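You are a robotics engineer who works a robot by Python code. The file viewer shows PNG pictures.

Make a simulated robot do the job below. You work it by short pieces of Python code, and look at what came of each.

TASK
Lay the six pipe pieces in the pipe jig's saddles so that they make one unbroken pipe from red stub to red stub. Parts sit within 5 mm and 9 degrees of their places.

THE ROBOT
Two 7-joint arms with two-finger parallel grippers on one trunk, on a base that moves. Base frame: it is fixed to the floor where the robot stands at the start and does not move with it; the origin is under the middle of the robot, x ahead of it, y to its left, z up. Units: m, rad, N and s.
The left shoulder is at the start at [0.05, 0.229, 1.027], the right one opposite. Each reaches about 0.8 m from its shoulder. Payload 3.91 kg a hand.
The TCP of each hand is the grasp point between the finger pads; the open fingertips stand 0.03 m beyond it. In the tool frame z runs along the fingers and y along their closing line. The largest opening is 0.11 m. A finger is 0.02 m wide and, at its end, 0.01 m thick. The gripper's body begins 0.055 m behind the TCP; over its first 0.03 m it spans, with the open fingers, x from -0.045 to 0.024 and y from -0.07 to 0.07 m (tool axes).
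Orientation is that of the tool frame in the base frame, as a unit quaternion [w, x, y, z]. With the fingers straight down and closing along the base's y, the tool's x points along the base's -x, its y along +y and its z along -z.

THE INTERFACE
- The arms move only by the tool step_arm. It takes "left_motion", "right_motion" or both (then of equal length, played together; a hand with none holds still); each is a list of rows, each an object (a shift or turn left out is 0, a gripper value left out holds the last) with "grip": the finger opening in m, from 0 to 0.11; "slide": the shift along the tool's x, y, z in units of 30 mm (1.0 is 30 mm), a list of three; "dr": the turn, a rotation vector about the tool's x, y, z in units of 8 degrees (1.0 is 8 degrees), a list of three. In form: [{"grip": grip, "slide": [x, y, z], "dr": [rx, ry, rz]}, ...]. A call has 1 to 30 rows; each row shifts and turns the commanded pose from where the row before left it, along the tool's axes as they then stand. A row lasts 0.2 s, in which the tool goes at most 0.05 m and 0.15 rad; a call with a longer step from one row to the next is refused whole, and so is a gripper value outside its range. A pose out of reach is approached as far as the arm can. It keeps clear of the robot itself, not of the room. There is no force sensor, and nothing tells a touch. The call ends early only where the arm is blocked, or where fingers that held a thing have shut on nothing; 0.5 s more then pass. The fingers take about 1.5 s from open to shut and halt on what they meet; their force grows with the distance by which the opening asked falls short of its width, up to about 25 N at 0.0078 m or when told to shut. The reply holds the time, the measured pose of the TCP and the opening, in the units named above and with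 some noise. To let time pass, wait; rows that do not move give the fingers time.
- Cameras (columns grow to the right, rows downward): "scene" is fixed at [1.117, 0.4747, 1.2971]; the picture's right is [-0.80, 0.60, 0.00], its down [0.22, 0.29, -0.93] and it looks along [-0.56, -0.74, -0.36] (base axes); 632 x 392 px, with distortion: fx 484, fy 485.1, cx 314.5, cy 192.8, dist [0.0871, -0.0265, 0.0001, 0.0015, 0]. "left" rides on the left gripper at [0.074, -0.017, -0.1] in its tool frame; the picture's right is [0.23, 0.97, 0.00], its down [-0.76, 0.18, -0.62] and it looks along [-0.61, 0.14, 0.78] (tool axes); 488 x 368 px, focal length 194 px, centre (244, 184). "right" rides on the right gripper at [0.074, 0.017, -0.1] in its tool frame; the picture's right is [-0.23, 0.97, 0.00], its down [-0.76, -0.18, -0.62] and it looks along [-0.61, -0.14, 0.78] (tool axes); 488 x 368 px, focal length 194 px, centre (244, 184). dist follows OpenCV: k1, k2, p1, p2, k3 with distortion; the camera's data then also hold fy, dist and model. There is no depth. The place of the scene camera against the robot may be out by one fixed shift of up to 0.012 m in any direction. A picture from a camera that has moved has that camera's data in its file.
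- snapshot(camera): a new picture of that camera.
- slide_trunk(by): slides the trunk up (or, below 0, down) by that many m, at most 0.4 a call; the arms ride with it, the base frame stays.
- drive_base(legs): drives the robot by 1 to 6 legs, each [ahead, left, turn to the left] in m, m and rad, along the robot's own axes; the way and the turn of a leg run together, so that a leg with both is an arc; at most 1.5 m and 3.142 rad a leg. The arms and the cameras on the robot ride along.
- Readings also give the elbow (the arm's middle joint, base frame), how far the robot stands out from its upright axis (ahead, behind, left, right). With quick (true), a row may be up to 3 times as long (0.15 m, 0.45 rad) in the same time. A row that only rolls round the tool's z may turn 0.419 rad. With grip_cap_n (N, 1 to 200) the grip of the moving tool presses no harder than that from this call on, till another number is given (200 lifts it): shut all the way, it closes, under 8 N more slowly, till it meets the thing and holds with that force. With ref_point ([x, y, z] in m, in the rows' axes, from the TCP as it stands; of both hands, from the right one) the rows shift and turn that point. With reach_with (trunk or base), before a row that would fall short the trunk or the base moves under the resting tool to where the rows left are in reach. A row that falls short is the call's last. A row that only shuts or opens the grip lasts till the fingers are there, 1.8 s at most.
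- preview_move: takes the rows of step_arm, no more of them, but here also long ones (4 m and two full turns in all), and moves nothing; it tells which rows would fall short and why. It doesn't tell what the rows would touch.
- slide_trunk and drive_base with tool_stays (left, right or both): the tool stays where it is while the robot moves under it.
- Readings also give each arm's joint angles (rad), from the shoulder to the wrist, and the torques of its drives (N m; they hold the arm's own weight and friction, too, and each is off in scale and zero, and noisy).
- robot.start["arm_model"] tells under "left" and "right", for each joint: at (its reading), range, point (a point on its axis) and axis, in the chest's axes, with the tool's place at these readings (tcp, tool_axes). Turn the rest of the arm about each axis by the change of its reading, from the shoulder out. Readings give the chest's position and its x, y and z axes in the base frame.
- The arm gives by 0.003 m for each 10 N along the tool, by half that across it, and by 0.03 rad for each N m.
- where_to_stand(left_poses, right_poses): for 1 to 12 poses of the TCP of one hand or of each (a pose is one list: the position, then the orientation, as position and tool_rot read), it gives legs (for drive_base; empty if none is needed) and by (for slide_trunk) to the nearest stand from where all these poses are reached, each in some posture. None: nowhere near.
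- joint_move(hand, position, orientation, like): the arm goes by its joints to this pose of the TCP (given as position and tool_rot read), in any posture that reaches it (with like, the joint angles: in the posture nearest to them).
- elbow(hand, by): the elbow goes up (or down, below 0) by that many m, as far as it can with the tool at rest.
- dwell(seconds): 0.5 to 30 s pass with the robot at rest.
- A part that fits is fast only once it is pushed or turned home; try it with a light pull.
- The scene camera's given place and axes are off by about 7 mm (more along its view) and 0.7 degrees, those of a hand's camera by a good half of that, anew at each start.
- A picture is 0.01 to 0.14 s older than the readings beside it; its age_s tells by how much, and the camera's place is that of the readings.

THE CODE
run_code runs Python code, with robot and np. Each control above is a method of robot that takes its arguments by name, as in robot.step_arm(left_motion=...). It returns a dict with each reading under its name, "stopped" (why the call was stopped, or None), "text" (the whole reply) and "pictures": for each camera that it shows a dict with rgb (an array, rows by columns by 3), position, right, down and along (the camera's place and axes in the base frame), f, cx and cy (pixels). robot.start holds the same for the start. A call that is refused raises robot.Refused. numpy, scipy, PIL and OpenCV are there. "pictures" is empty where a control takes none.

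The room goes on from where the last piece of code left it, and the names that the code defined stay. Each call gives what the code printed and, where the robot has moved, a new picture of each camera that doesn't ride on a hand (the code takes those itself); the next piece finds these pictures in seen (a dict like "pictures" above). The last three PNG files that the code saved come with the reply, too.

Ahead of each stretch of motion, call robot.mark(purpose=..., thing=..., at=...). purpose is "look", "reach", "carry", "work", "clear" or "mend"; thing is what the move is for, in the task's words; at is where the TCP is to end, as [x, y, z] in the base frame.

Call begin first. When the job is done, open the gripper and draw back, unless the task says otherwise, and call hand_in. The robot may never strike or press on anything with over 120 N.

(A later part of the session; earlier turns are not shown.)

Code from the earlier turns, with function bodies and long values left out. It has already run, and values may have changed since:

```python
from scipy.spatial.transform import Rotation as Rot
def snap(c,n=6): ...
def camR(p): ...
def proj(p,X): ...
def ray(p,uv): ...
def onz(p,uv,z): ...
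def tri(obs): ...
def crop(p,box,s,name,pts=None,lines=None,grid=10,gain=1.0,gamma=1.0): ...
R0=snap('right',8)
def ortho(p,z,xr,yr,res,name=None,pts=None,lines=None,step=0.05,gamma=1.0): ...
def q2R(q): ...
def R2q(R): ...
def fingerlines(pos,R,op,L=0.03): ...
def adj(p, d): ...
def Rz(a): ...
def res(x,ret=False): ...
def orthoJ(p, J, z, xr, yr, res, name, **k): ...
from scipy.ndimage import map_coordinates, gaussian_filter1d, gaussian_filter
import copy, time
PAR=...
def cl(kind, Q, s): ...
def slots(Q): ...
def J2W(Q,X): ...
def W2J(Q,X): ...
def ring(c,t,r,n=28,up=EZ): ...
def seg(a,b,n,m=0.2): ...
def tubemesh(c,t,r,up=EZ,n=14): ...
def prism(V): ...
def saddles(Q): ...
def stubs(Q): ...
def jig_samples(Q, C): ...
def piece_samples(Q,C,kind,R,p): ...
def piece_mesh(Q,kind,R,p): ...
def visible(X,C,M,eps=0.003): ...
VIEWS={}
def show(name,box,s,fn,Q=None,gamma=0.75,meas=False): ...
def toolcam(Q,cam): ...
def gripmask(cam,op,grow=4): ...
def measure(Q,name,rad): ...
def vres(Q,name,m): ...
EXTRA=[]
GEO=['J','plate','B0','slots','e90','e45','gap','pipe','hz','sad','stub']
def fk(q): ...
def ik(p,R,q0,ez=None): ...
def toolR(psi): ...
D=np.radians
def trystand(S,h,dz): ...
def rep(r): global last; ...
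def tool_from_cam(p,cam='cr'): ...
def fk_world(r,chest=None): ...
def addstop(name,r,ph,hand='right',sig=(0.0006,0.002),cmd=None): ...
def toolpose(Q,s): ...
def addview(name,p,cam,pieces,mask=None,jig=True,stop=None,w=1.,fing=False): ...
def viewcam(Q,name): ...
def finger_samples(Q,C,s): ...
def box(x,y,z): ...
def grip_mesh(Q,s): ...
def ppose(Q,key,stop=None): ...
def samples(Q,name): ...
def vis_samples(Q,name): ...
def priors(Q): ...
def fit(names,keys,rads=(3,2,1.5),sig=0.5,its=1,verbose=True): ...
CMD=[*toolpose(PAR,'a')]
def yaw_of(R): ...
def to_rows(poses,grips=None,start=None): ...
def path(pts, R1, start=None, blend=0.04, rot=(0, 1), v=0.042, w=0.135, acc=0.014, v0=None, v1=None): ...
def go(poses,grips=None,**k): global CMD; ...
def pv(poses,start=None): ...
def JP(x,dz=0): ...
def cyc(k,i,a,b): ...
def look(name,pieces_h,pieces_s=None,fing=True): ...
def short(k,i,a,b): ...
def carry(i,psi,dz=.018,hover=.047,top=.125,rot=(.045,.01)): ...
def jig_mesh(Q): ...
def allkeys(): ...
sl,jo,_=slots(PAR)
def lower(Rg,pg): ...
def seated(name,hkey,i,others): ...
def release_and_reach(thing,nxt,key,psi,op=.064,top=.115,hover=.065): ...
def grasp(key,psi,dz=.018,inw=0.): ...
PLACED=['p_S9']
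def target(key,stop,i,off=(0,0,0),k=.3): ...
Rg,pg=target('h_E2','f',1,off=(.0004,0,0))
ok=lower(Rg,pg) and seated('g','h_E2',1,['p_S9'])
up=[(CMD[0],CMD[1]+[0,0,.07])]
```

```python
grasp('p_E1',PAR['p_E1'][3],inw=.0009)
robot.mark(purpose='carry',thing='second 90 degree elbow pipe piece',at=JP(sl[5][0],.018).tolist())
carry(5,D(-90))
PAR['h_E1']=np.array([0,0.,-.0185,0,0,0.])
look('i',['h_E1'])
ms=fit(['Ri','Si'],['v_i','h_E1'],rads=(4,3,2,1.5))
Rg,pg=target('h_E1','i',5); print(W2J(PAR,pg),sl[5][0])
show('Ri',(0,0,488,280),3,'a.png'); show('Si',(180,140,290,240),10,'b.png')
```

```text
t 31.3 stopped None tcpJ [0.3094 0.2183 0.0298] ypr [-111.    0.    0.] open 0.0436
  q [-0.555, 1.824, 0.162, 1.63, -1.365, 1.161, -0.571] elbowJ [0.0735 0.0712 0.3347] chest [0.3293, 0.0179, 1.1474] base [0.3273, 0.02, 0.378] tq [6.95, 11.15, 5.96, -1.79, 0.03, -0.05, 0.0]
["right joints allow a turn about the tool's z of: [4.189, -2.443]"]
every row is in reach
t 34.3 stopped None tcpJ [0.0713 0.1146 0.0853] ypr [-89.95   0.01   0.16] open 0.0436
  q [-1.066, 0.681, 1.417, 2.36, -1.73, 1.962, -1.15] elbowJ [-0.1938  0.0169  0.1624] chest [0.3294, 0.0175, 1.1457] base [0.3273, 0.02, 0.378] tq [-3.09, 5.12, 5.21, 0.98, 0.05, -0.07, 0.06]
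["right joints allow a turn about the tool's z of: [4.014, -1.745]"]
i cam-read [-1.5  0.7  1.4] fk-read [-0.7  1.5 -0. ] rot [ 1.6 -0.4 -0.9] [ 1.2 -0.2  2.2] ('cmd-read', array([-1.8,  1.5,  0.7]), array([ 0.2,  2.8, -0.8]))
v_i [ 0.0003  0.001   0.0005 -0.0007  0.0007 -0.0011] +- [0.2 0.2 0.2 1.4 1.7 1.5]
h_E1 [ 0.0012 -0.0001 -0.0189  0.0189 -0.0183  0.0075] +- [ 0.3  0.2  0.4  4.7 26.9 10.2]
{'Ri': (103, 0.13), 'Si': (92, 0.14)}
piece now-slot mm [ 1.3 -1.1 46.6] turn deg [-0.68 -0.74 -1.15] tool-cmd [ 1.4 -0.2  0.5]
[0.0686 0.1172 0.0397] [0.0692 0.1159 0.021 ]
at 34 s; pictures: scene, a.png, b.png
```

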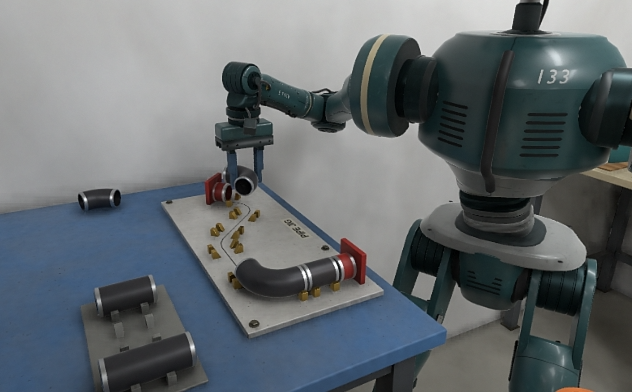

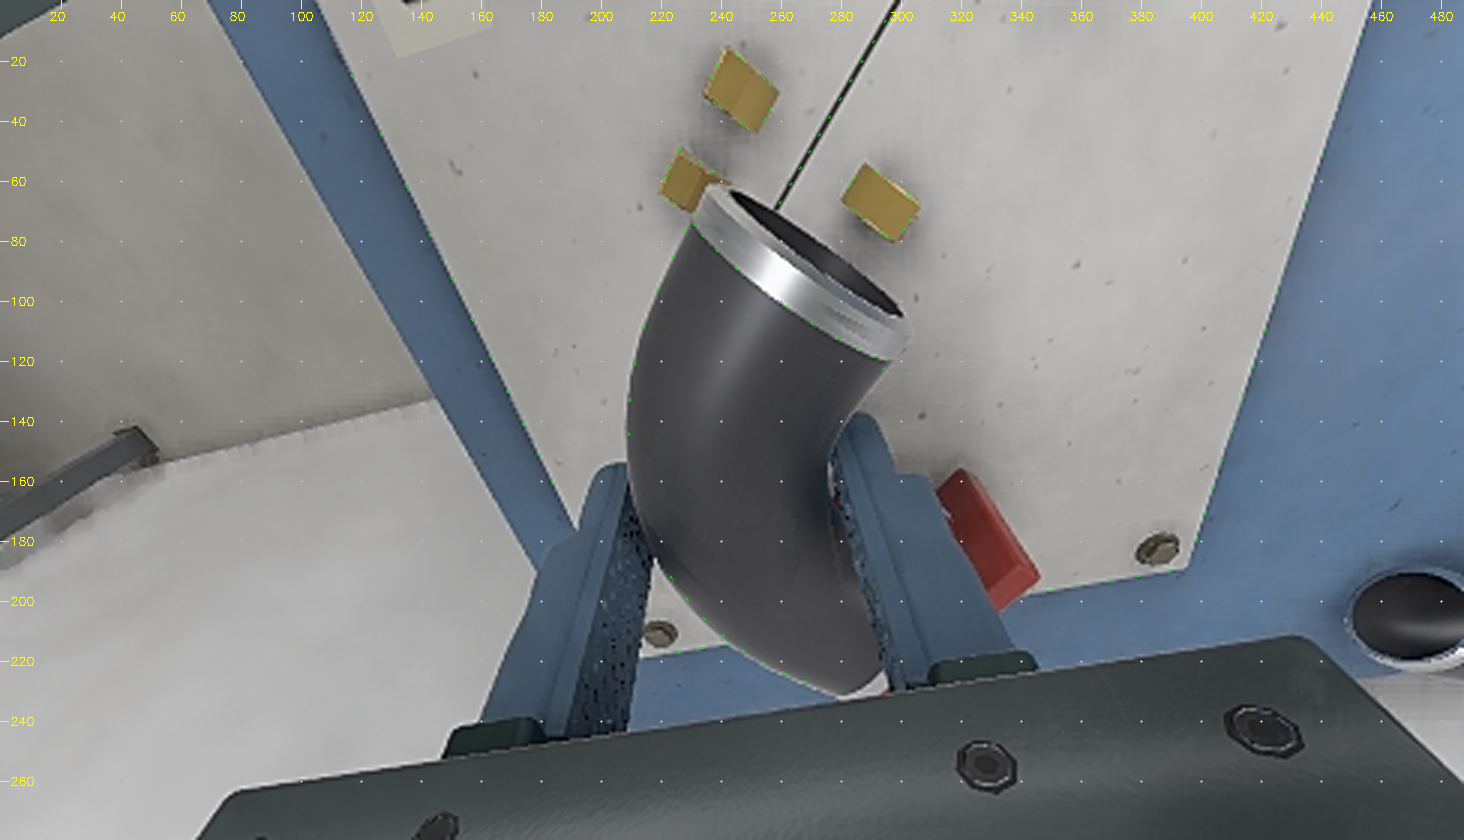

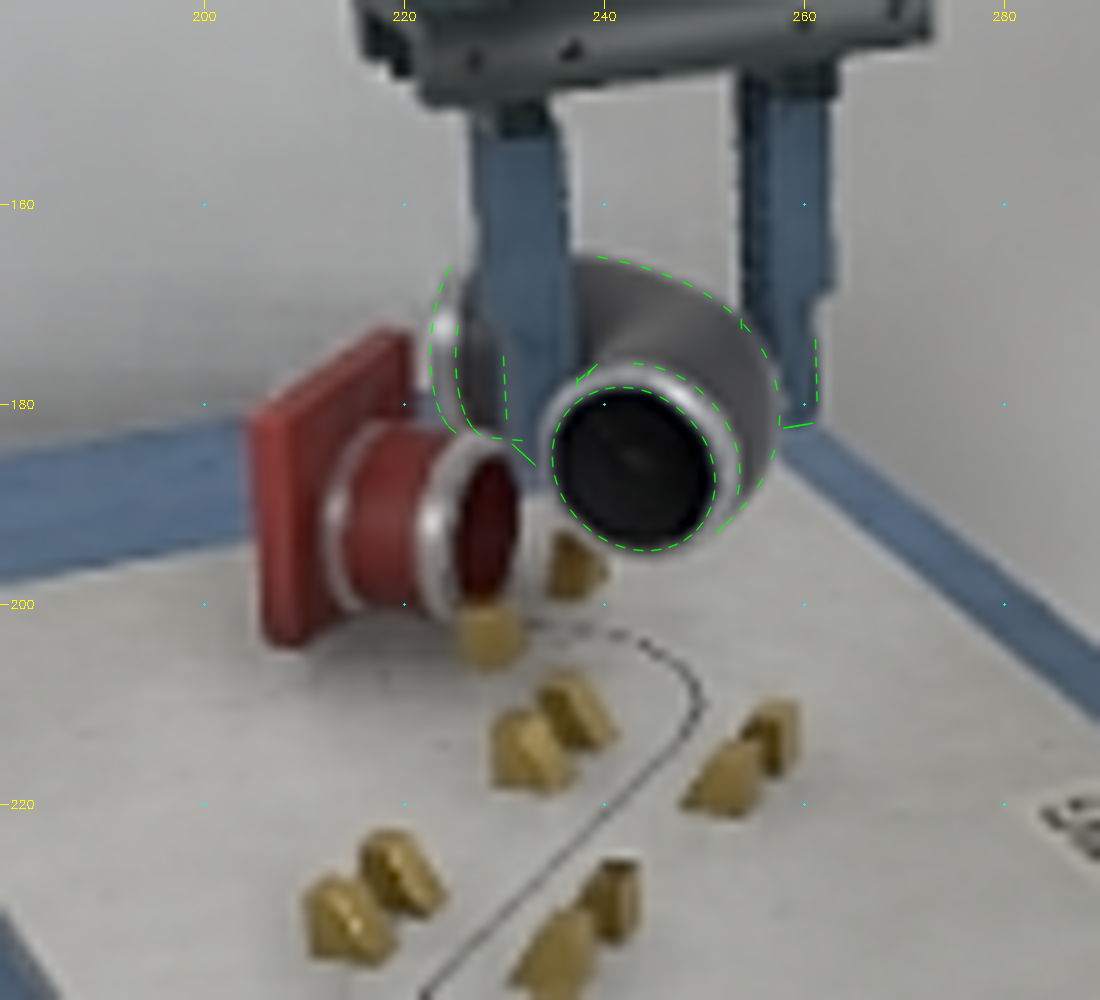

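```python
EXTRA.append(lambda Q:np.concatenate([Q[k][4:]/.012 for k in Q if k[:2]=='h_']))
ms=fit(['Ri','Si'],['v_i','h_E1'],rads=(2,1.5))
Rg,pg=target('h_E1','i',5); print(W2J(PAR,pg),sl[5][0])
txt=pv([(Rg,pg)]); print(txt); assert txt.startswith('every')
ok=lower(Rg,pg) and seated('j','h_E1',5,[]); print(ok)
show('Rj',(0,0,488,280),3,'a.png'); show('Sj',(180,140,290,240),10,'b.png')
up=[(CMD[0],CMD[1]+[0,0,.07])]
for nm,c in [('M-180',cyc('p_M0',4,-180,-135)),('M0',cyc('p_M0',4,0,45)),('L0',cyc('p_L0',2,0,-90)),('L-180',cyc('p_L0',2,-180,-90)),('F',cyc('p_F0',3,-189,-112.5))]: print(nm,pv(up+c))
```

```text
v_i [ 0.0003  0.0011  0.0005 -0.0008  0.0007 -0.0011] +- [0.2 0.2 0.2 1.4 1.6 1.5]
h_E1 [ 0.0011  0.     -0.019   0.0199 -0.0014  0.0014] +- [ 0.2  0.2  0.4  4.9 10.7  6.2]
{'Ri': (103, 0.13), 'Si': (90, 0.14)}
piece now-slot mm [ 1.5 -1.  46.5] turn deg [-0.2   0.17 -1.2 ] tool-cmd [ 1.4 -0.2  0.5]
[0.0688 0.117  0.0398] [0.0692 0.1159 0.021 ]
every row is in reach
t 35.9 stopped None tcpJ [0.0692 0.1162 0.0408] ypr [-90.85   0.01   0.16] open 0.0436
  q [-1.072, 0.621, 1.25, 2.349, -1.873, 1.836, -1.175] elbowJ [-0.2058  0.0274  0.1583] chest [0.3294, 0.0176, 1.1458] base [0.3273, 0.02, 0.378] tq [-3.23, 4.32, 5.22, 2.0, 0.06, -0.09, -0.01]
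["right joints allow a turn about the tool's z of: [4.189, -1.745]"]
seat err [ 0.3 -0.9  0.9] 0.30820726275278715
j cam-read [-0.4  1.4 -1.6] fk-read [ 0.5  0.6 -1.9] rot [ 2.1  0.1 -2. ] [-0.2  0.6 -2.4] ('cmd-read', array([-0.3,  0.9, -0.9]), array([-2.2,  4.9,  0.1]))
h_E1s [ 0.0011 -0.0003 -0.0194  0.0109 -0.0009  0.0028] +- [ 0.2  0.2  0.4  5.2 10.9  6.6]
{'Rj': (85, 0.17), 'Sj': (84, 0.22)}
seated: off mm [ 0.4  0.2 -0.2] ypr [-0.3  0.3  0.1]
True
M-180 every row is in reach
M0 right hand would fall short: row 5, 6, 7 (row 5: joint 1, 7 at its end (1 is at the shoulder); short by 0.025 m and 0.07 rad; another posture of the arm reaches the last pose; with reach_with the robot looks for a place from which the rows are in reach)
L0 right hand would fall short: row 2, 3, 4 (row 2: joint 1, 2 at its end (1 is at the shoulder); short by 0.019 m and 0.052 rad; another posture of the arm reaches the last pose; with reach_with the robot looks for a place from which the rows are in reach)
L-180 right hand would fall short: row 2, 3, 4 (row 2: joint 1, 2 at its end (1 is at the shoulder); short by 0.019 m and 0.052 rad; another posture of the arm reaches the last pose; with reach_with the robot looks for a place from which the rows are in reach)
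F every row is in reach
at 36 s; pictures: scene, a.png, b.png
```

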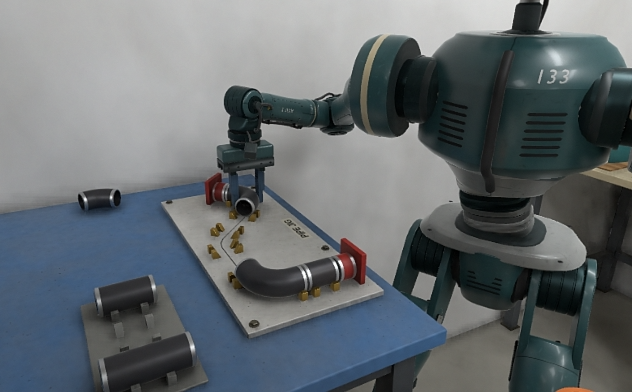

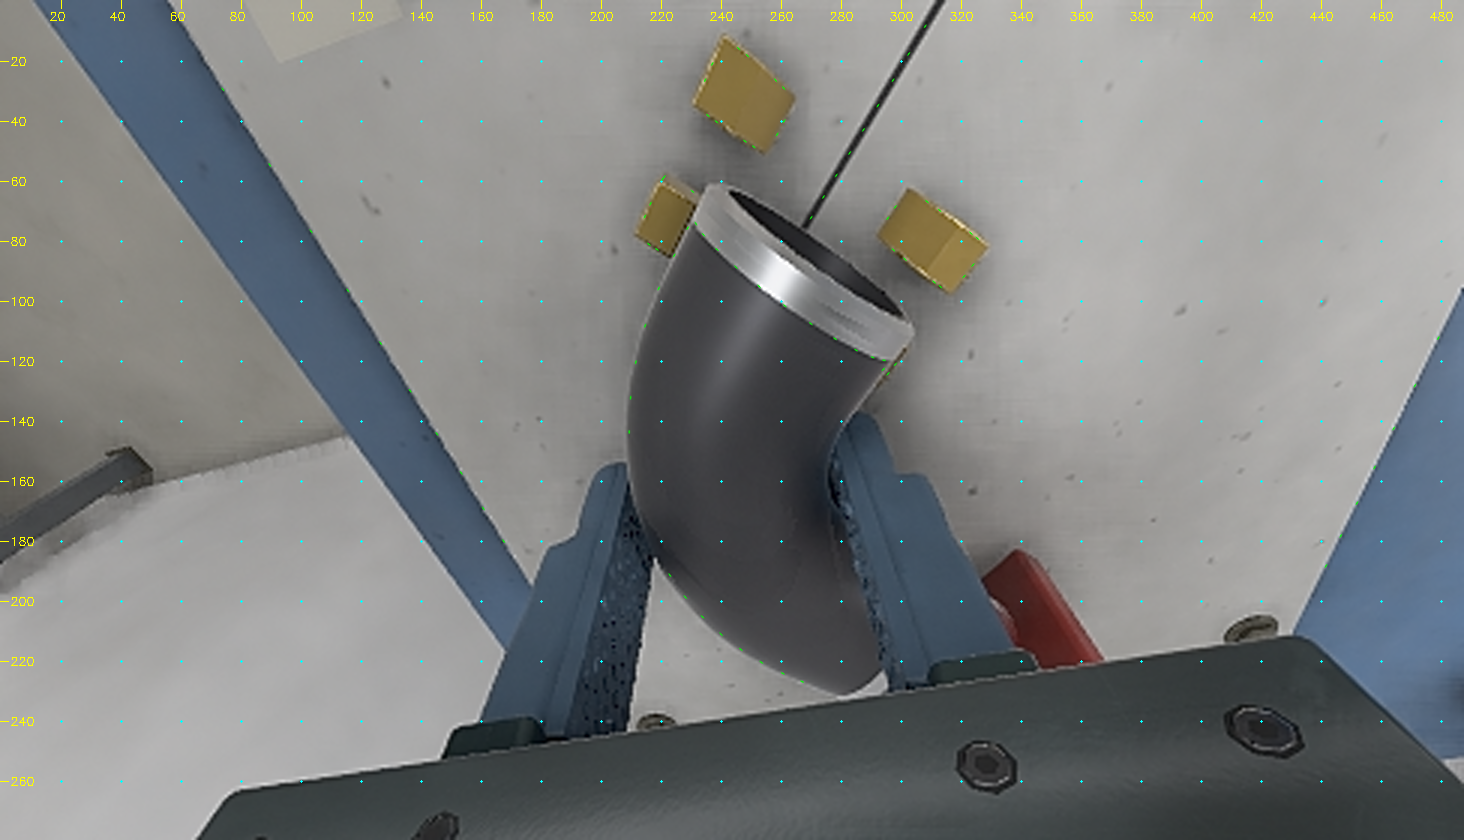

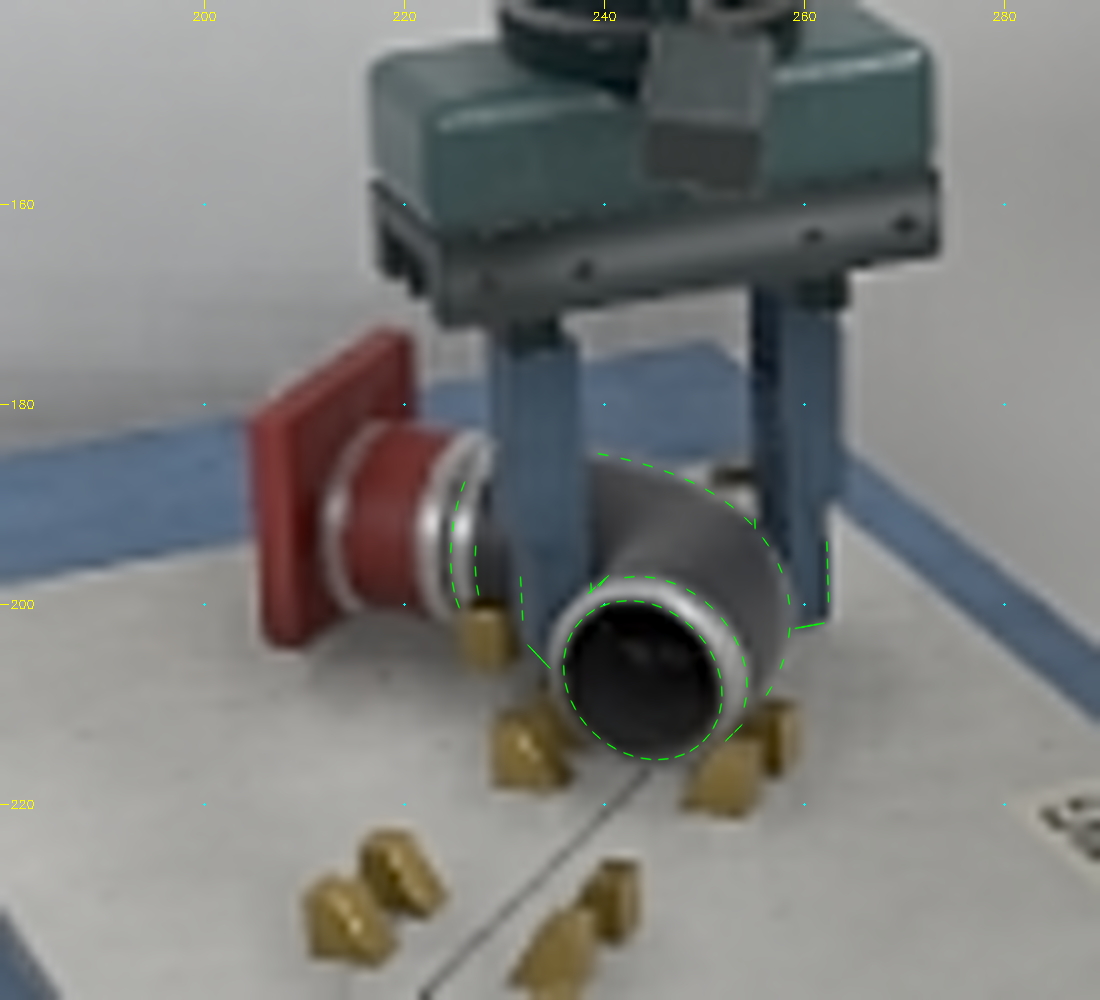

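```python
release_and_reach('second 90 degree elbow pipe piece','medium straight pipe piece','p_M0',D(-180)+PAR['p_M0'][3])
PAR['p_E8']=np.r_[sl[5][0],sl[5][1]]; PLACED.append('p_E8')
look('k',['p_M0','p_L0']+PLACED,['p_M0','p_L0']+PLACED)
ms=fit(['Rk','Sk','S0','Ra','Rb','Rf'],['v_k','p_M0']+PLACED,rads=(4,2,1.5)); print(sl[5])
show('Rk',(0,0,488,280),3,'a.png'); show('Sk',(180,160,390,320),7,'b.png')
```

```text
every row is in reach
t 36.7 stopped None tcpJ [0.0692 0.1162 0.0408] ypr [-90.85   0.01   0.16] open 0.0636
  q [-1.072, 0.621, 1.25, 2.349, -1.873, 1.836, -1.176] elbowJ [-0.2058  0.0274  0.1583] chest [0.3293, 0.0177, 1.1457] base [0.3273, 0.02, 0.378] tq [-2.92, 4.54, 4.71, 1.61, 0.07, 0.02, 0.05]
["right joints allow a turn about the tool's z of: [4.189, -1.745]"]
t 40.5 stopped None tcpJ [0.3583 0.3698 0.0794] ypr [-179.31   -0.11    0.12] open 0.0636
  q [-0.993, 2.239, 0.618, 1.41, -1.122, 1.187, 0.764] elbowJ [0.1454 0.1863 0.3738] chest [0.3293, 0.0177, 1.1459] base [0.3273, 0.02, 0.378] tq [12.42, 4.54, 5.32, -2.34, -0.07, 0.03, 0.04]
["right joints allow a turn about the tool's z of: [2.443, -3.84]"]
k cam-read [ 1.1 -1.1 -0.4] fk-read [ 1.5 -0.1 -1. ] rot [-0.4 -3.2 -3.2] [ 0.7 -3.  -0.4] ('cmd-read', array([ 1.2, -1. ,  0. ]), array([ 1.9, -2.1, -4.7]))
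v_k [ 0.0013  0.0002 -0.0002  0.0006 -0.0005 -0.0011] +- [0.2 0.2 0.2 1.3 1.5 1.1]
p_M0 [0.3595 0.3689 0.0144 0.0002] +- [0.1 0.2 0.1 3.9]
p_S9 [ 0.087   0.4593  0.0215 -0.0057] +- [0.1 0.2 0.3 6.4]
p_E9 [0.1662 0.4438 0.0207 2.3671] +- [0.5 1.  0.6 7.9]
p_E8 [ 0.07    0.1161  0.0209 -1.5714] +- [0.6 1.6 0.7 5.9]
{'Rk': (160, 0.2), 'Sk': (370, 0.24), 'S0': (1070, 0.12), 'Ra': (787, 0.16), 'Rb': (187, 0.22), 'Rf': (202, 0.27)}
(array([0.0692, 0.1159, 0.021 ]), -1.5707963267948966, 1)
at 40 s; pictures: scene, a.png, b.png
```

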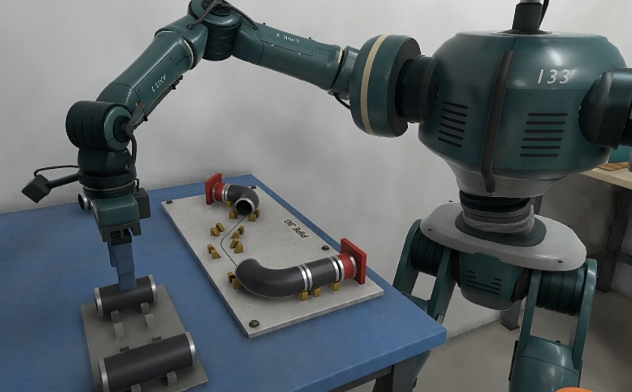

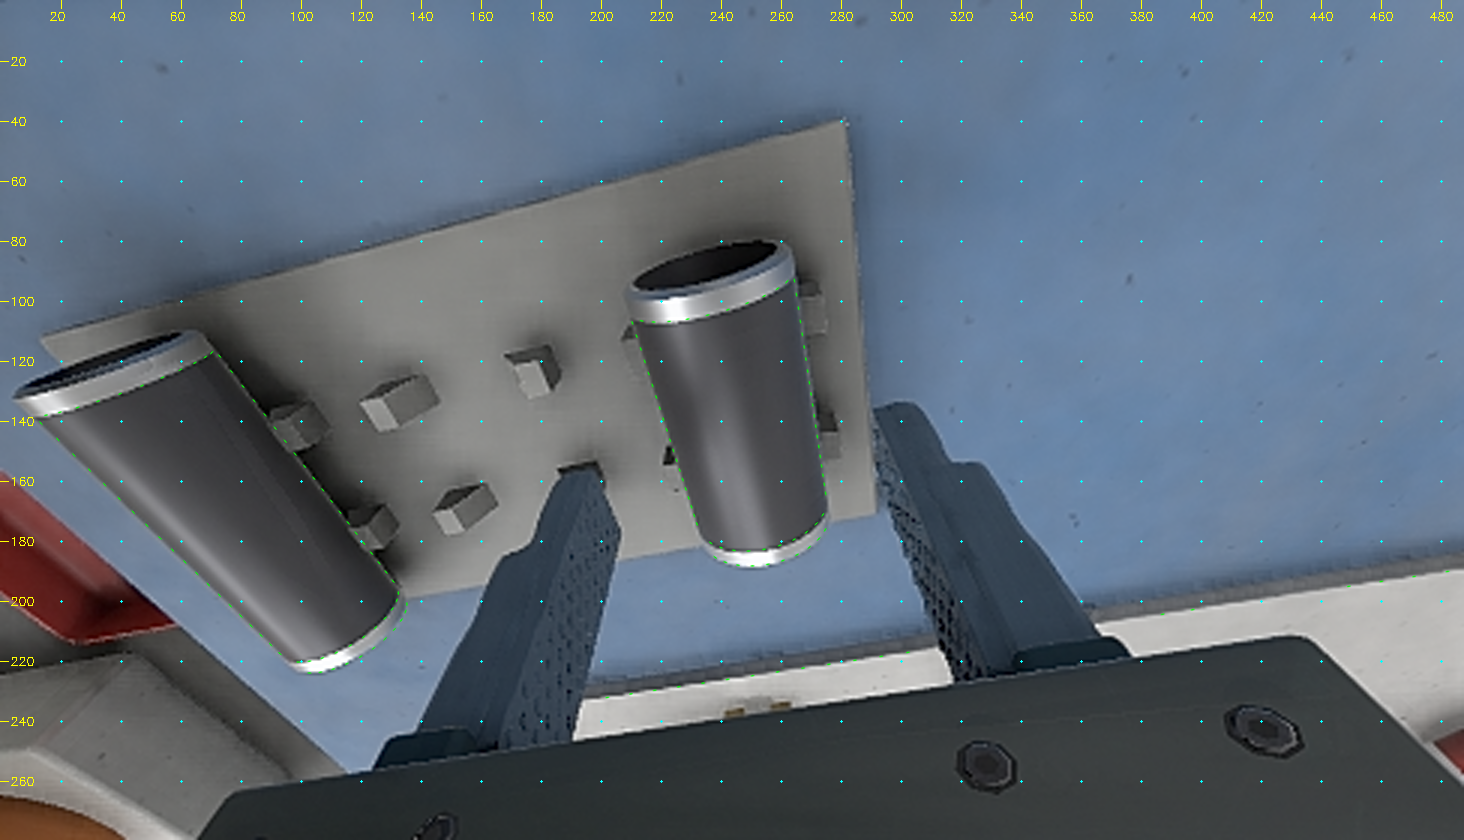

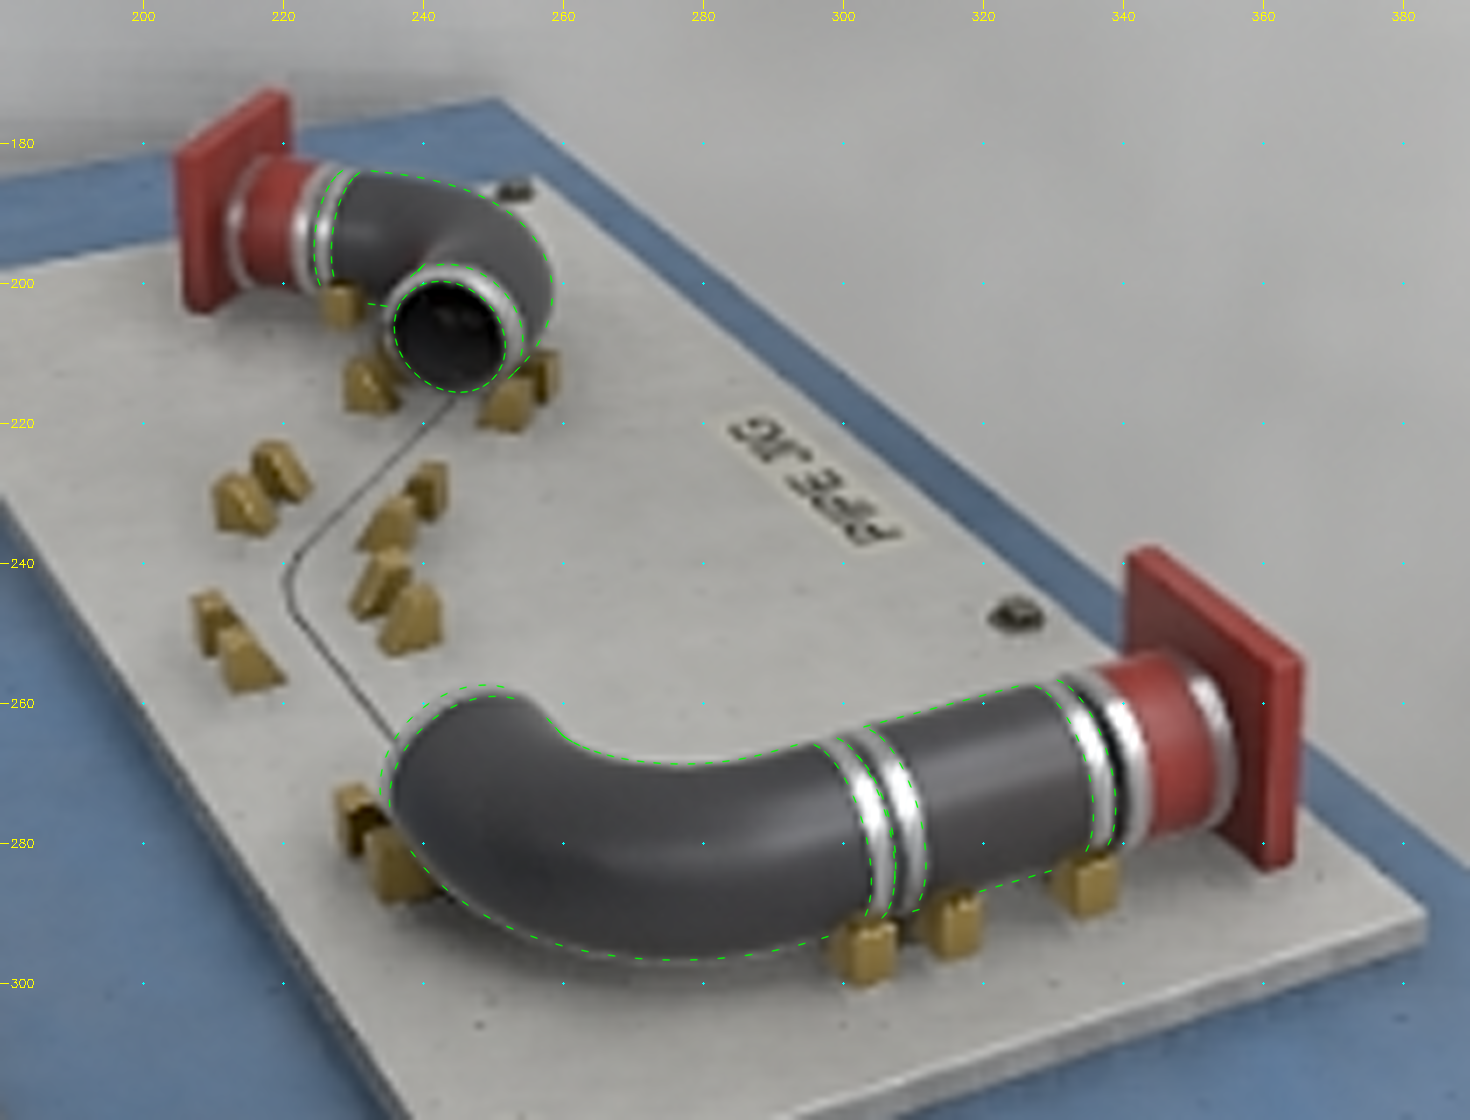

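```python
grasp('p_M0',D(-180)+PAR['p_M0'][3])
robot.mark(purpose='carry',thing='medium straight pipe piece',at=JP(sl[4][0],.018).tolist())
carry(4,D(-135))
PAR['h_M0']=np.array([0,0.,-.0185,0,0,0.])
look('l',['h_M0']+PLACED)
ms=fit(['Rl','Sl'],['v_l','h_M0'],rads=(4,3,2,1.5))
Rg,pg=target('h_M0','l',4); print(W2J(PAR,pg),sl[4][0])
show('Rl',(0,0,488,280),3,'a.png'); show('Sl',(180,150,290,250),10,'b.png')
```

```text
t 42.3 stopped None tcpJ [0.3586 0.3681 0.0328] ypr [-179.78   -0.1     0.24] open 0.0416
  q [-1.066, 2.283, 0.541, 1.393, -1.079, 1.051, 0.754] elbowJ [0.1546 0.2012 0.3612] chest [0.3293, 0.0177, 1.1457] base [0.3273, 0.02, 0.378] tq [12.27, 4.5, 4.75, -2.68, 0.05, 0.04, 0.05]
["right joints allow a turn about the tool's z of: [2.443, -3.665]"]
every row is in reach
t 45.4 stopped None tcpJ [0.1243 0.1924 0.0879] ypr [-134.9    -0.11   -0.04] open 0.0416
  q [-0.883, 0.988, 1.14, 2.347, -1.719, 1.939, -0.012] elbowJ [-0.089   0.0085  0.1691] chest [0.3295, 0.0176, 1.1459] base [0.3273, 0.02, 0.378] tq [0.9, 6.61, 5.41, 1.09, 0.1, 0.08, 0.09]
["right joints allow a turn about the tool's z of: [2.967, -2.967]"]
l cam-read [-1.1  0.8 -0.7] fk-read [ 0.4  0.4 -2.1] rot [ 0.7  0.  -2.5] [-0.2 -0.3 -2.5] ('cmd-read', array([-0.3, -0.8, -1.9]), array([ 0.6, -1.9, -1.7]))
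v_l [ 0.0013 -0.0004 -0.0007 -0.0011  0.001   0.0006] +- [0.2 0.2 0.2 1.1 1.6 1. ]
h_M0 [ 0.0008 -0.0004 -0.0182 -0.0068 -0.      0.0046] +- [0.1 0.2 0.3 4.2 1.  4.6]
{'Rl': (188, 0.26), 'Sl': (260, 0.23)}
piece now-slot mm [-0.   0.6 47.7] turn deg [-0.14  0.19  0.47] tool-cmd [1.  0.8 0.9]
[0.1248 0.1917 0.0389] [0.1241 0.1916 0.021 ]
at 45 s; pictures: scene, a.png, b.png
```

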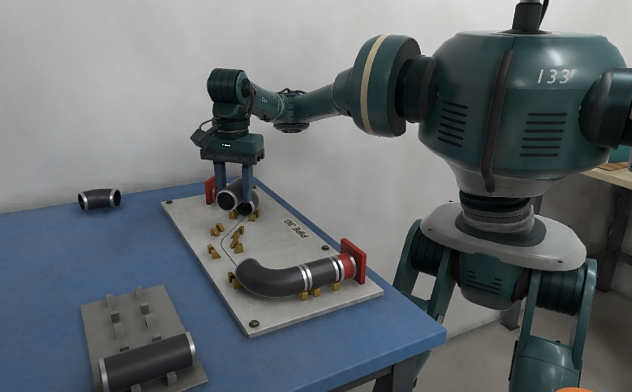

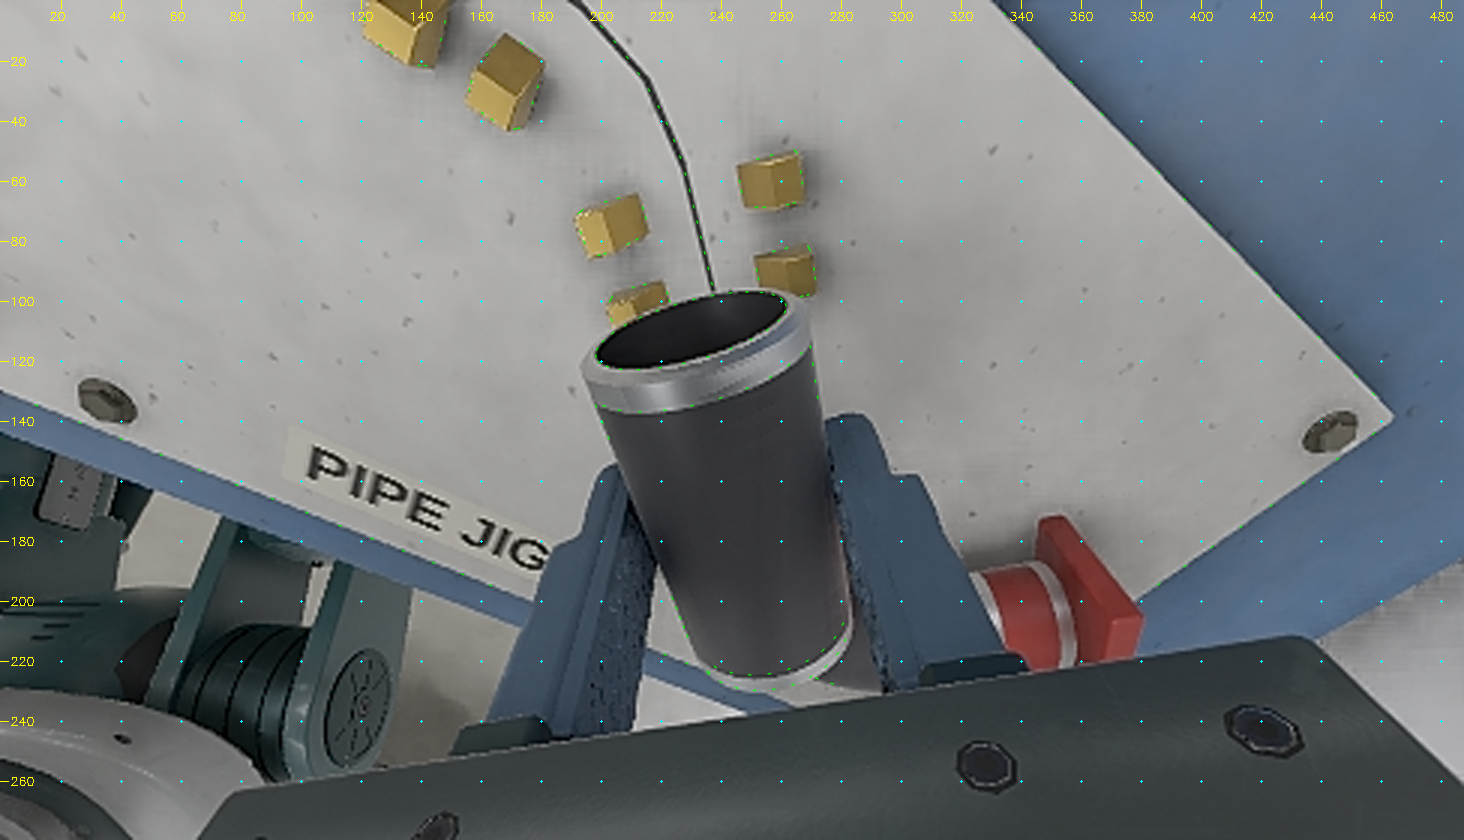

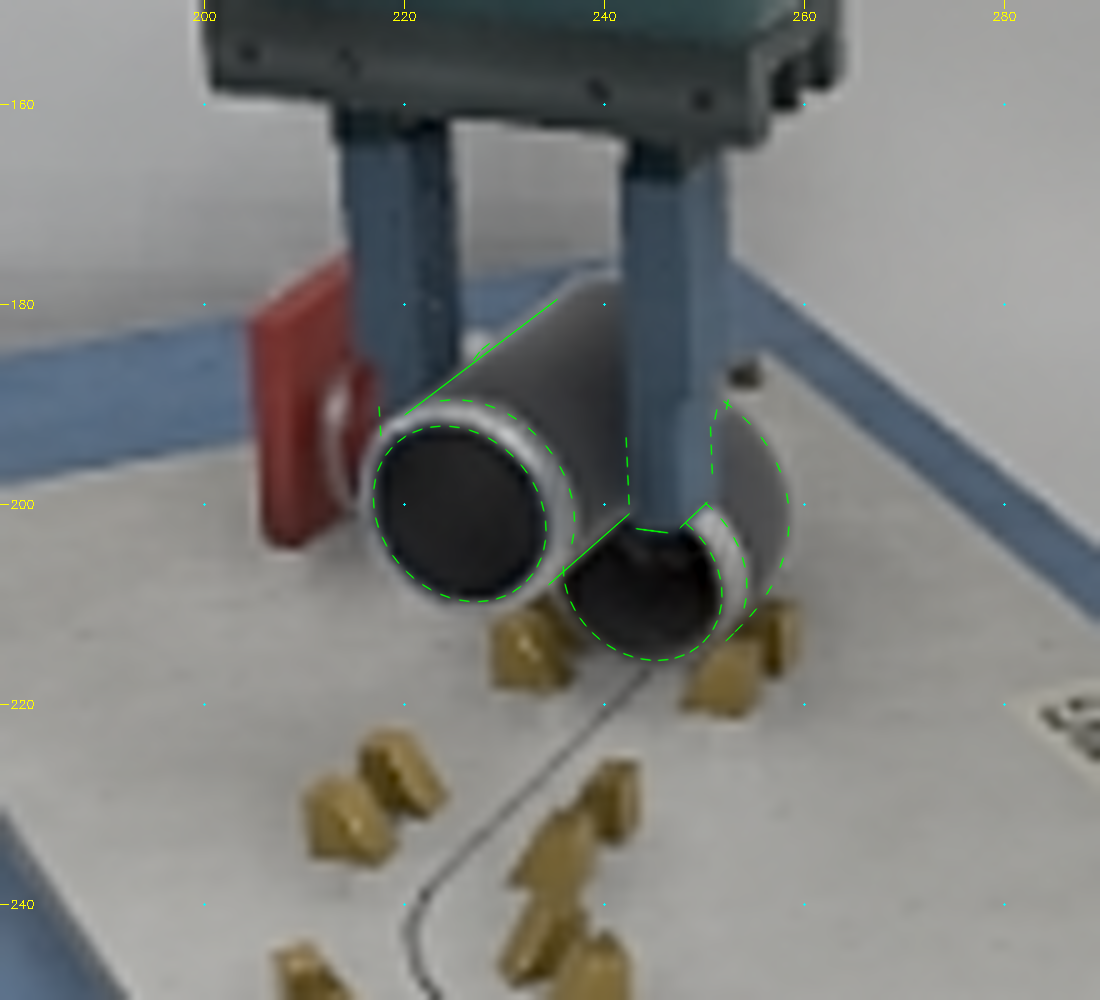

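```python
ok=lower(Rg,pg) and seated('m','h_M0',4,PLACED); print(ok)
Rc=viewcam(PAR,'R0'); g=R0['rgb'].mean(2); pts=[]
for v in range(5,85,5):
    u0=int(176+v*.21); d=np.abs(np.diff(gaussian_filter1d(g[v,u0-8:u0+9],.8))); pts.append((u0-8+d.argmax()+.5,v))
W=W2J(PAR,onz(Rc,pts,0)); print('wall R0',W[:,1].mean(),np.polyfit(W[:,0],W[:,1],1))
print('wall Ri',W2J(PAR,onz(viewcam(PAR,'Ri'),[(140,134),(100,143),(60,152)],0)))
print('table side edge',W2J(PAR,onz(viewcam(PAR,'Re'),[(40,262.5),(457,211.5)],PAR['J'][2]-.009)))
for nm,bx,fn in [('Se',(35,55,135,215),'a.png'),('Sh',(80,80,200,240),'b.png')]:
    cam=viewcam(PAR,nm); R,p=toolpose(PAR,VIEWS[nm]['stop'])
    ls=[proj(cam,np.array([[x,y,z] for x,y in ((-.024,-.07),(.024,-.07),(.024,.07),(-.024,.07),(-.024,-.07))])@R.T+p) for z in (-.055,-.085,-.11)]
    crop(cam,bx,7,fn,lines=ls,gamma=.7,grid=0)
show('Rm',(0,0,488,280),3,'c.png')
```

```text
t 47.2 stopped None tcpJ [0.1248 0.1922 0.039 ] ypr [-134.57   -0.22   -0.07] open 0.0416
  q [-0.92, 0.942, 0.993, 2.328, -1.857, 1.803, -0.063] elbowJ [-0.107   0.0134  0.166 ] chest [0.3294, 0.0176, 1.1459] base [0.3273, 0.02, 0.378] tq [0.44, 6.17, 5.55, 2.06, 0.04, -0.03, 0.04]
["right joints allow a turn about the tool's z of: [3.142, -2.967]"]
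seat err [0.1 0.5 0.1] 0.13279153117660564
m cam-read [ 0.7 -1.4 -0.5] fk-read [ 0.6  0.5 -1. ] rot [-0.8 -1.3  0.5] [ 0.3 -0.9  0.3] ('cmd-read', array([-0.1, -0.5, -0.1]), array([-0.5, -1.5, -1.7]))
h_M0s [ 0.0004  0.0003 -0.0168  0.0011  0.     -0.0027] +- [0.1 0.2 0.2 4.2 1.  3.8]
{'Rm': (171, 0.2), 'Sm': (235, 0.21)}
seated: off mm [2.  0.4 1.4] ypr [ 0.5 -0.3 -0. ]
False
wall R0 -0.13175727189477598 [ 0.001  -0.1315]
wall Ri [[-0.5854 -0.1314 -0.8695]
 [-0.8422 -0.128  -0.8695]
 [-1.1145 -0.1245 -0.8695]]
table side edge [[-0.0244 -0.105  -0.009 ]
 [ 0.6154 -0.1042 -0.009 ]]
at 47 s; pictures: scene, a.png, b.png, c.png
```

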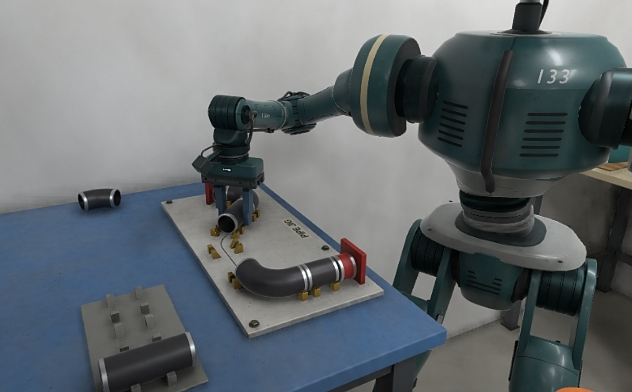

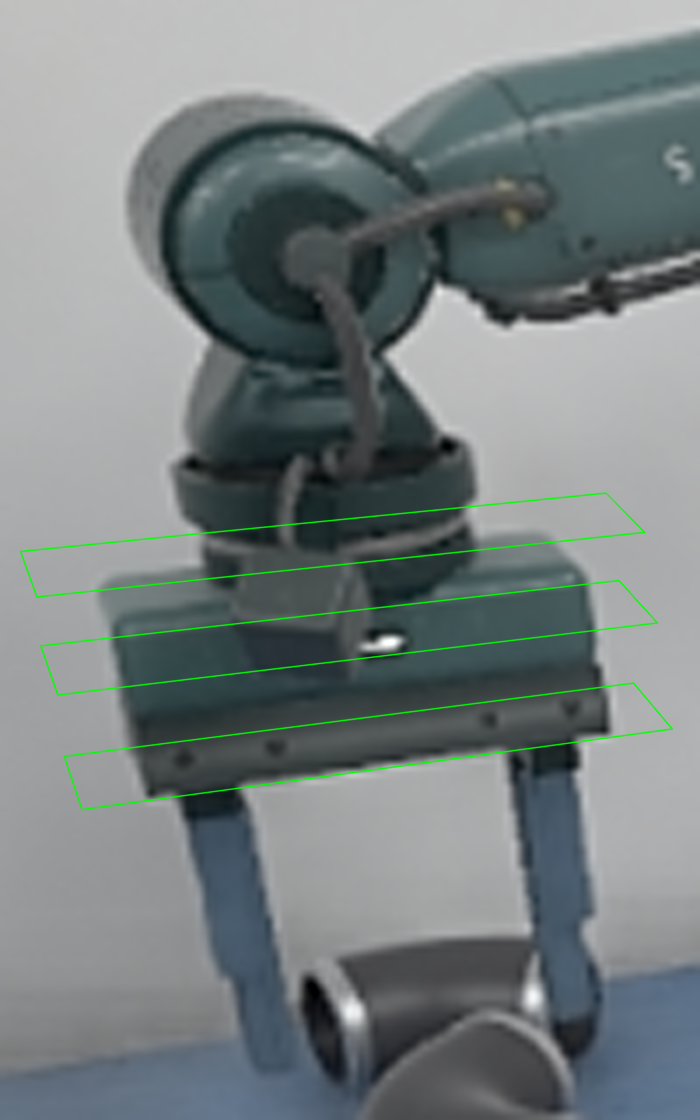

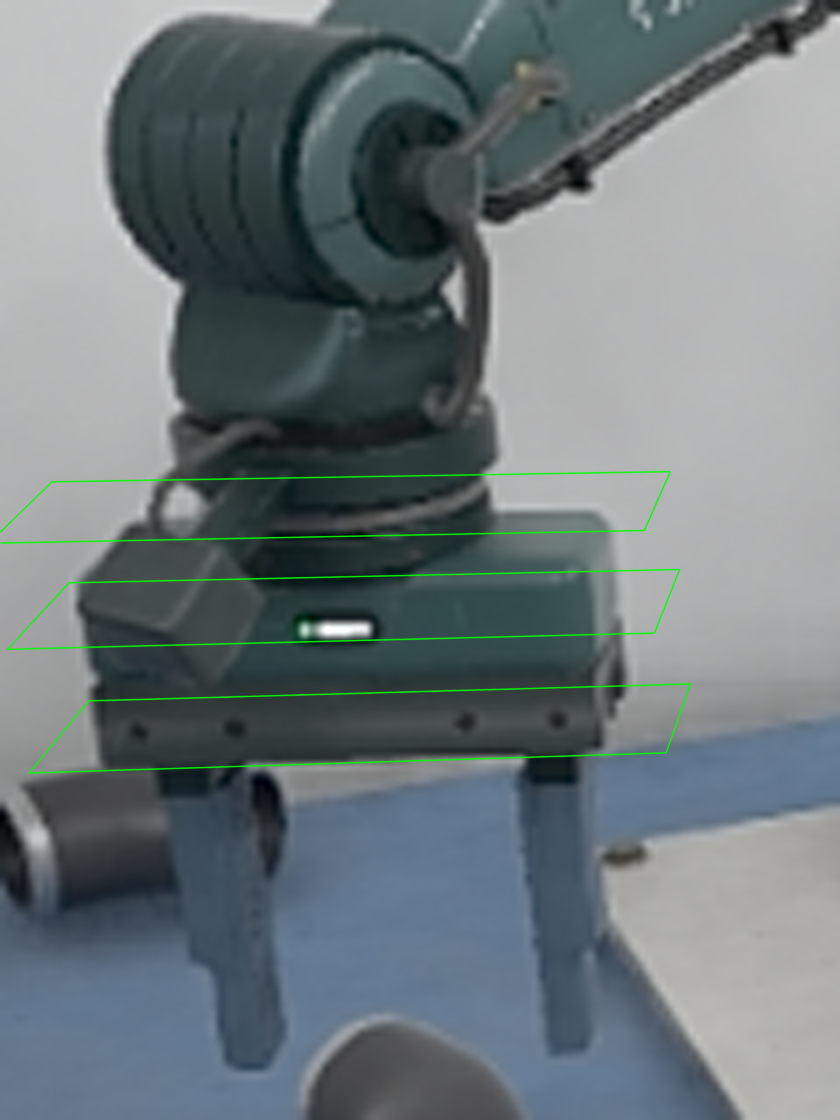

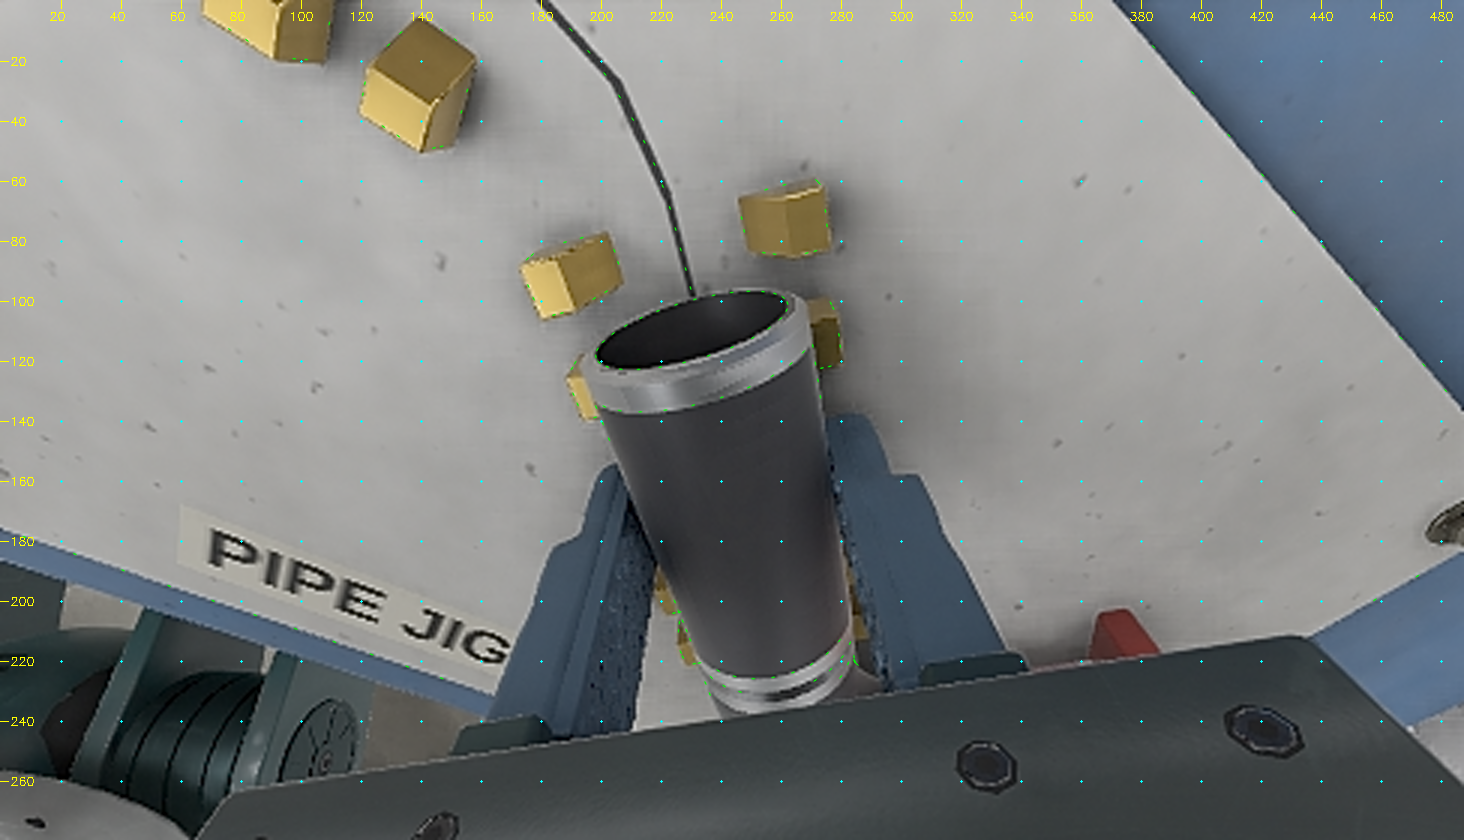

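```python
print('in-hand change',np.abs(VIEWS['Rm']['p']['rgb'][105:140,205:260]-VIEWS['Rl']['p']['rgb'][105:140,205:260]).mean())
for n in VIEWS: VIEWS[n]['pieces']=[k[:-1] if k[0]=='h' and k.endswith('s') else k for k in VIEWS[n]['pieces']]
for k in [k for k in PAR if k[:2]=='h_' and k.endswith('s')]: del PAR[k]
t0=time.time(); Jold=PAR['J'].copy()
ms=fit([n for n in VIEWS],allkeys(),rads=(1.5,1.2),verbose=['cs','cr','fing']+GEO+[k for k in PAR if k[:2] in('p_','h_')]); print(time.time()-t0)
sl,jo,_=slots(PAR)
Rp,pp=ppose(PAR,'h_M0','m'); print(((W2J(PAR,pp)-sl[4][0])*1e3).round(1))
for k,i in (('p_S9',0),('p_E9',1),('p_E8',5)): print(k,((PAR[k][:3]-sl[i][0])*1e3).round(1))
show('Sm',(180,150,290,250),10,'b.png')
```

```text
in-hand change 4.462857142857143
cs [ 0.0041 -0.0026  0.008  -0.0088  0.0149 -0.0088] +- [0.7 0.5 0.6 0.5 0.8 0.5]
cr [-0.0013 -0.0025  0.0097  0.0037  0.0033  0.0039] +- [0.2 0.3 0.3 0.9 0.8 0.9]
fing [0.0097 0.0007 0.0103 0.0297] +- [0.1 0.2 0.1 0.4]
J [ 0.5396 -0.4935  0.8695 -0.1489] +- [0.3 0.5 0.4 0.8]
plate [0.2289 0.5196 0.0087] +- [0.2 0.5 0.2]
B0 [0.0572 0.4592] +- [0.2 0.5]
slots [0.0566 0.1068 0.0815] +- [0.2 0.2 0.2]
e90 [0.0662 0.049 ] +- [0.1 0.3]
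e45 [0.0385 0.0579] +- [0.1 2.1]
gap [0.0023 0.0025 0.0024 0.0029 0.0018] +- [0.2 0.2 0.2 0.3 0.2]
pipe [0.0207 0.021  0.0057 0.0177] +- [0.  0.1 0.1 0.1]
hz [0.0211] +- [0.2]
sad [0.0108 0.0096 0.0131 0.0277 0.021  0.0139] +- [0.  0.1 0.1 0.1 0.2 0.1]
stub [0.0011 0.0008] +- [0.2 0.2]
p_L0 [ 0.3595  0.529   0.0151 -0.0014] +- [0.3 0.5 0.2 3. ]
p_S0 [ 0.3594  0.449   0.0149 -0.0034] +- [0.3 0.5 0.3 5.5]
p_M0 [0.3594 0.369  0.0147 0.0015] +- [0.3 0.5 0.2 3.8]
p_E1 [ 0.309   0.2191  0.0114 -1.9387] +- [0.3 0.4 0.2 2.3]
p_E2 [0.361  0.0637 0.0118 1.6167] +- [0.3 0.4 0.2 2.5]
p_F0 [ 0.3451 -0.0505  0.0117 -0.1556] +- [0.3 0.8 0.4 6. ]
h_S0 [-0.0009 -0.0003 -0.0191 -0.0039 -0.     -0.0048] +- [0.2 0.2 0.4 4.6 1.  4.5]
p_S9 [ 0.0868  0.4589  0.0214 -0.0025] +- [0.2 0.5 0.2 3.7]
h_E2 [ 0.0002  0.0005 -0.0176  3.1391 -0.0039 -0.0001] +- [0.2 0.2 0.4 3.7 9.  4.8]
p_E9 [0.1658 0.4432 0.0204 2.3639] +- [0.4 0.9 0.6 4.5]
h_E1 [ 0.0006 -0.0006 -0.0188  0.0153 -0.0009  0.0011] +- [ 0.2  0.2  0.5  3.8 10.1  5.4]
p_E8 [ 0.0693  0.1156  0.021  -1.574 ] +- [0.4 0.8 0.4 5.3]
h_M0 [ 0.0001 -0.0001 -0.0173 -0.0029 -0.      0.0015] +- [0.2 0.2 0.4 3.2 1.  3.2]
{'S0': (1057, 0.12), 'R0': (394, 0.12), 'L0': (249, 0.2), 'Sa': (32, 0.16), 'Ra': (782, 0.16), 'La': (309, 0.31), 'Rb': (189, 0.23), 'Sb': (182, 0.27), 'Rc': (284, 0.13), 'Sc': (76, 0.18), 'Rd': (161, 0.18), 'Sd': (65, 0.15), 'Re': (145, 0.19), 'Se': (366, 0.16), 'Rf': (201, 0.22), 'Sf': (146, 0.15), 'Rg': (137, 0.22), 'Sg': (126, 0.21), 'Rh': (208, 0.18), 'Sh': (311, 0.15), 'Ri': (101, 0.11), 'Si': (91, 0.15), 'Rj': (84, 0.13), 'Sj': (84, 0.22), 'Rk': (160, 0.17), 'Sk': (366, 0.19), 'Rl': (184, 0.28), 'Sl': (261, 0.21), 'Rm': (175, 0.19), 'Sm': (235, 0.19)}
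13.63485312461853
[1.9 0.6 0.9]
p_S9 [ 1.3 -0.3  0.3]
p_E9 [ 0.2 -1.6 -0.7]
p_E8 [ 0.6 -0.4 -0.1]
at 47 s; pictures: b.png
```

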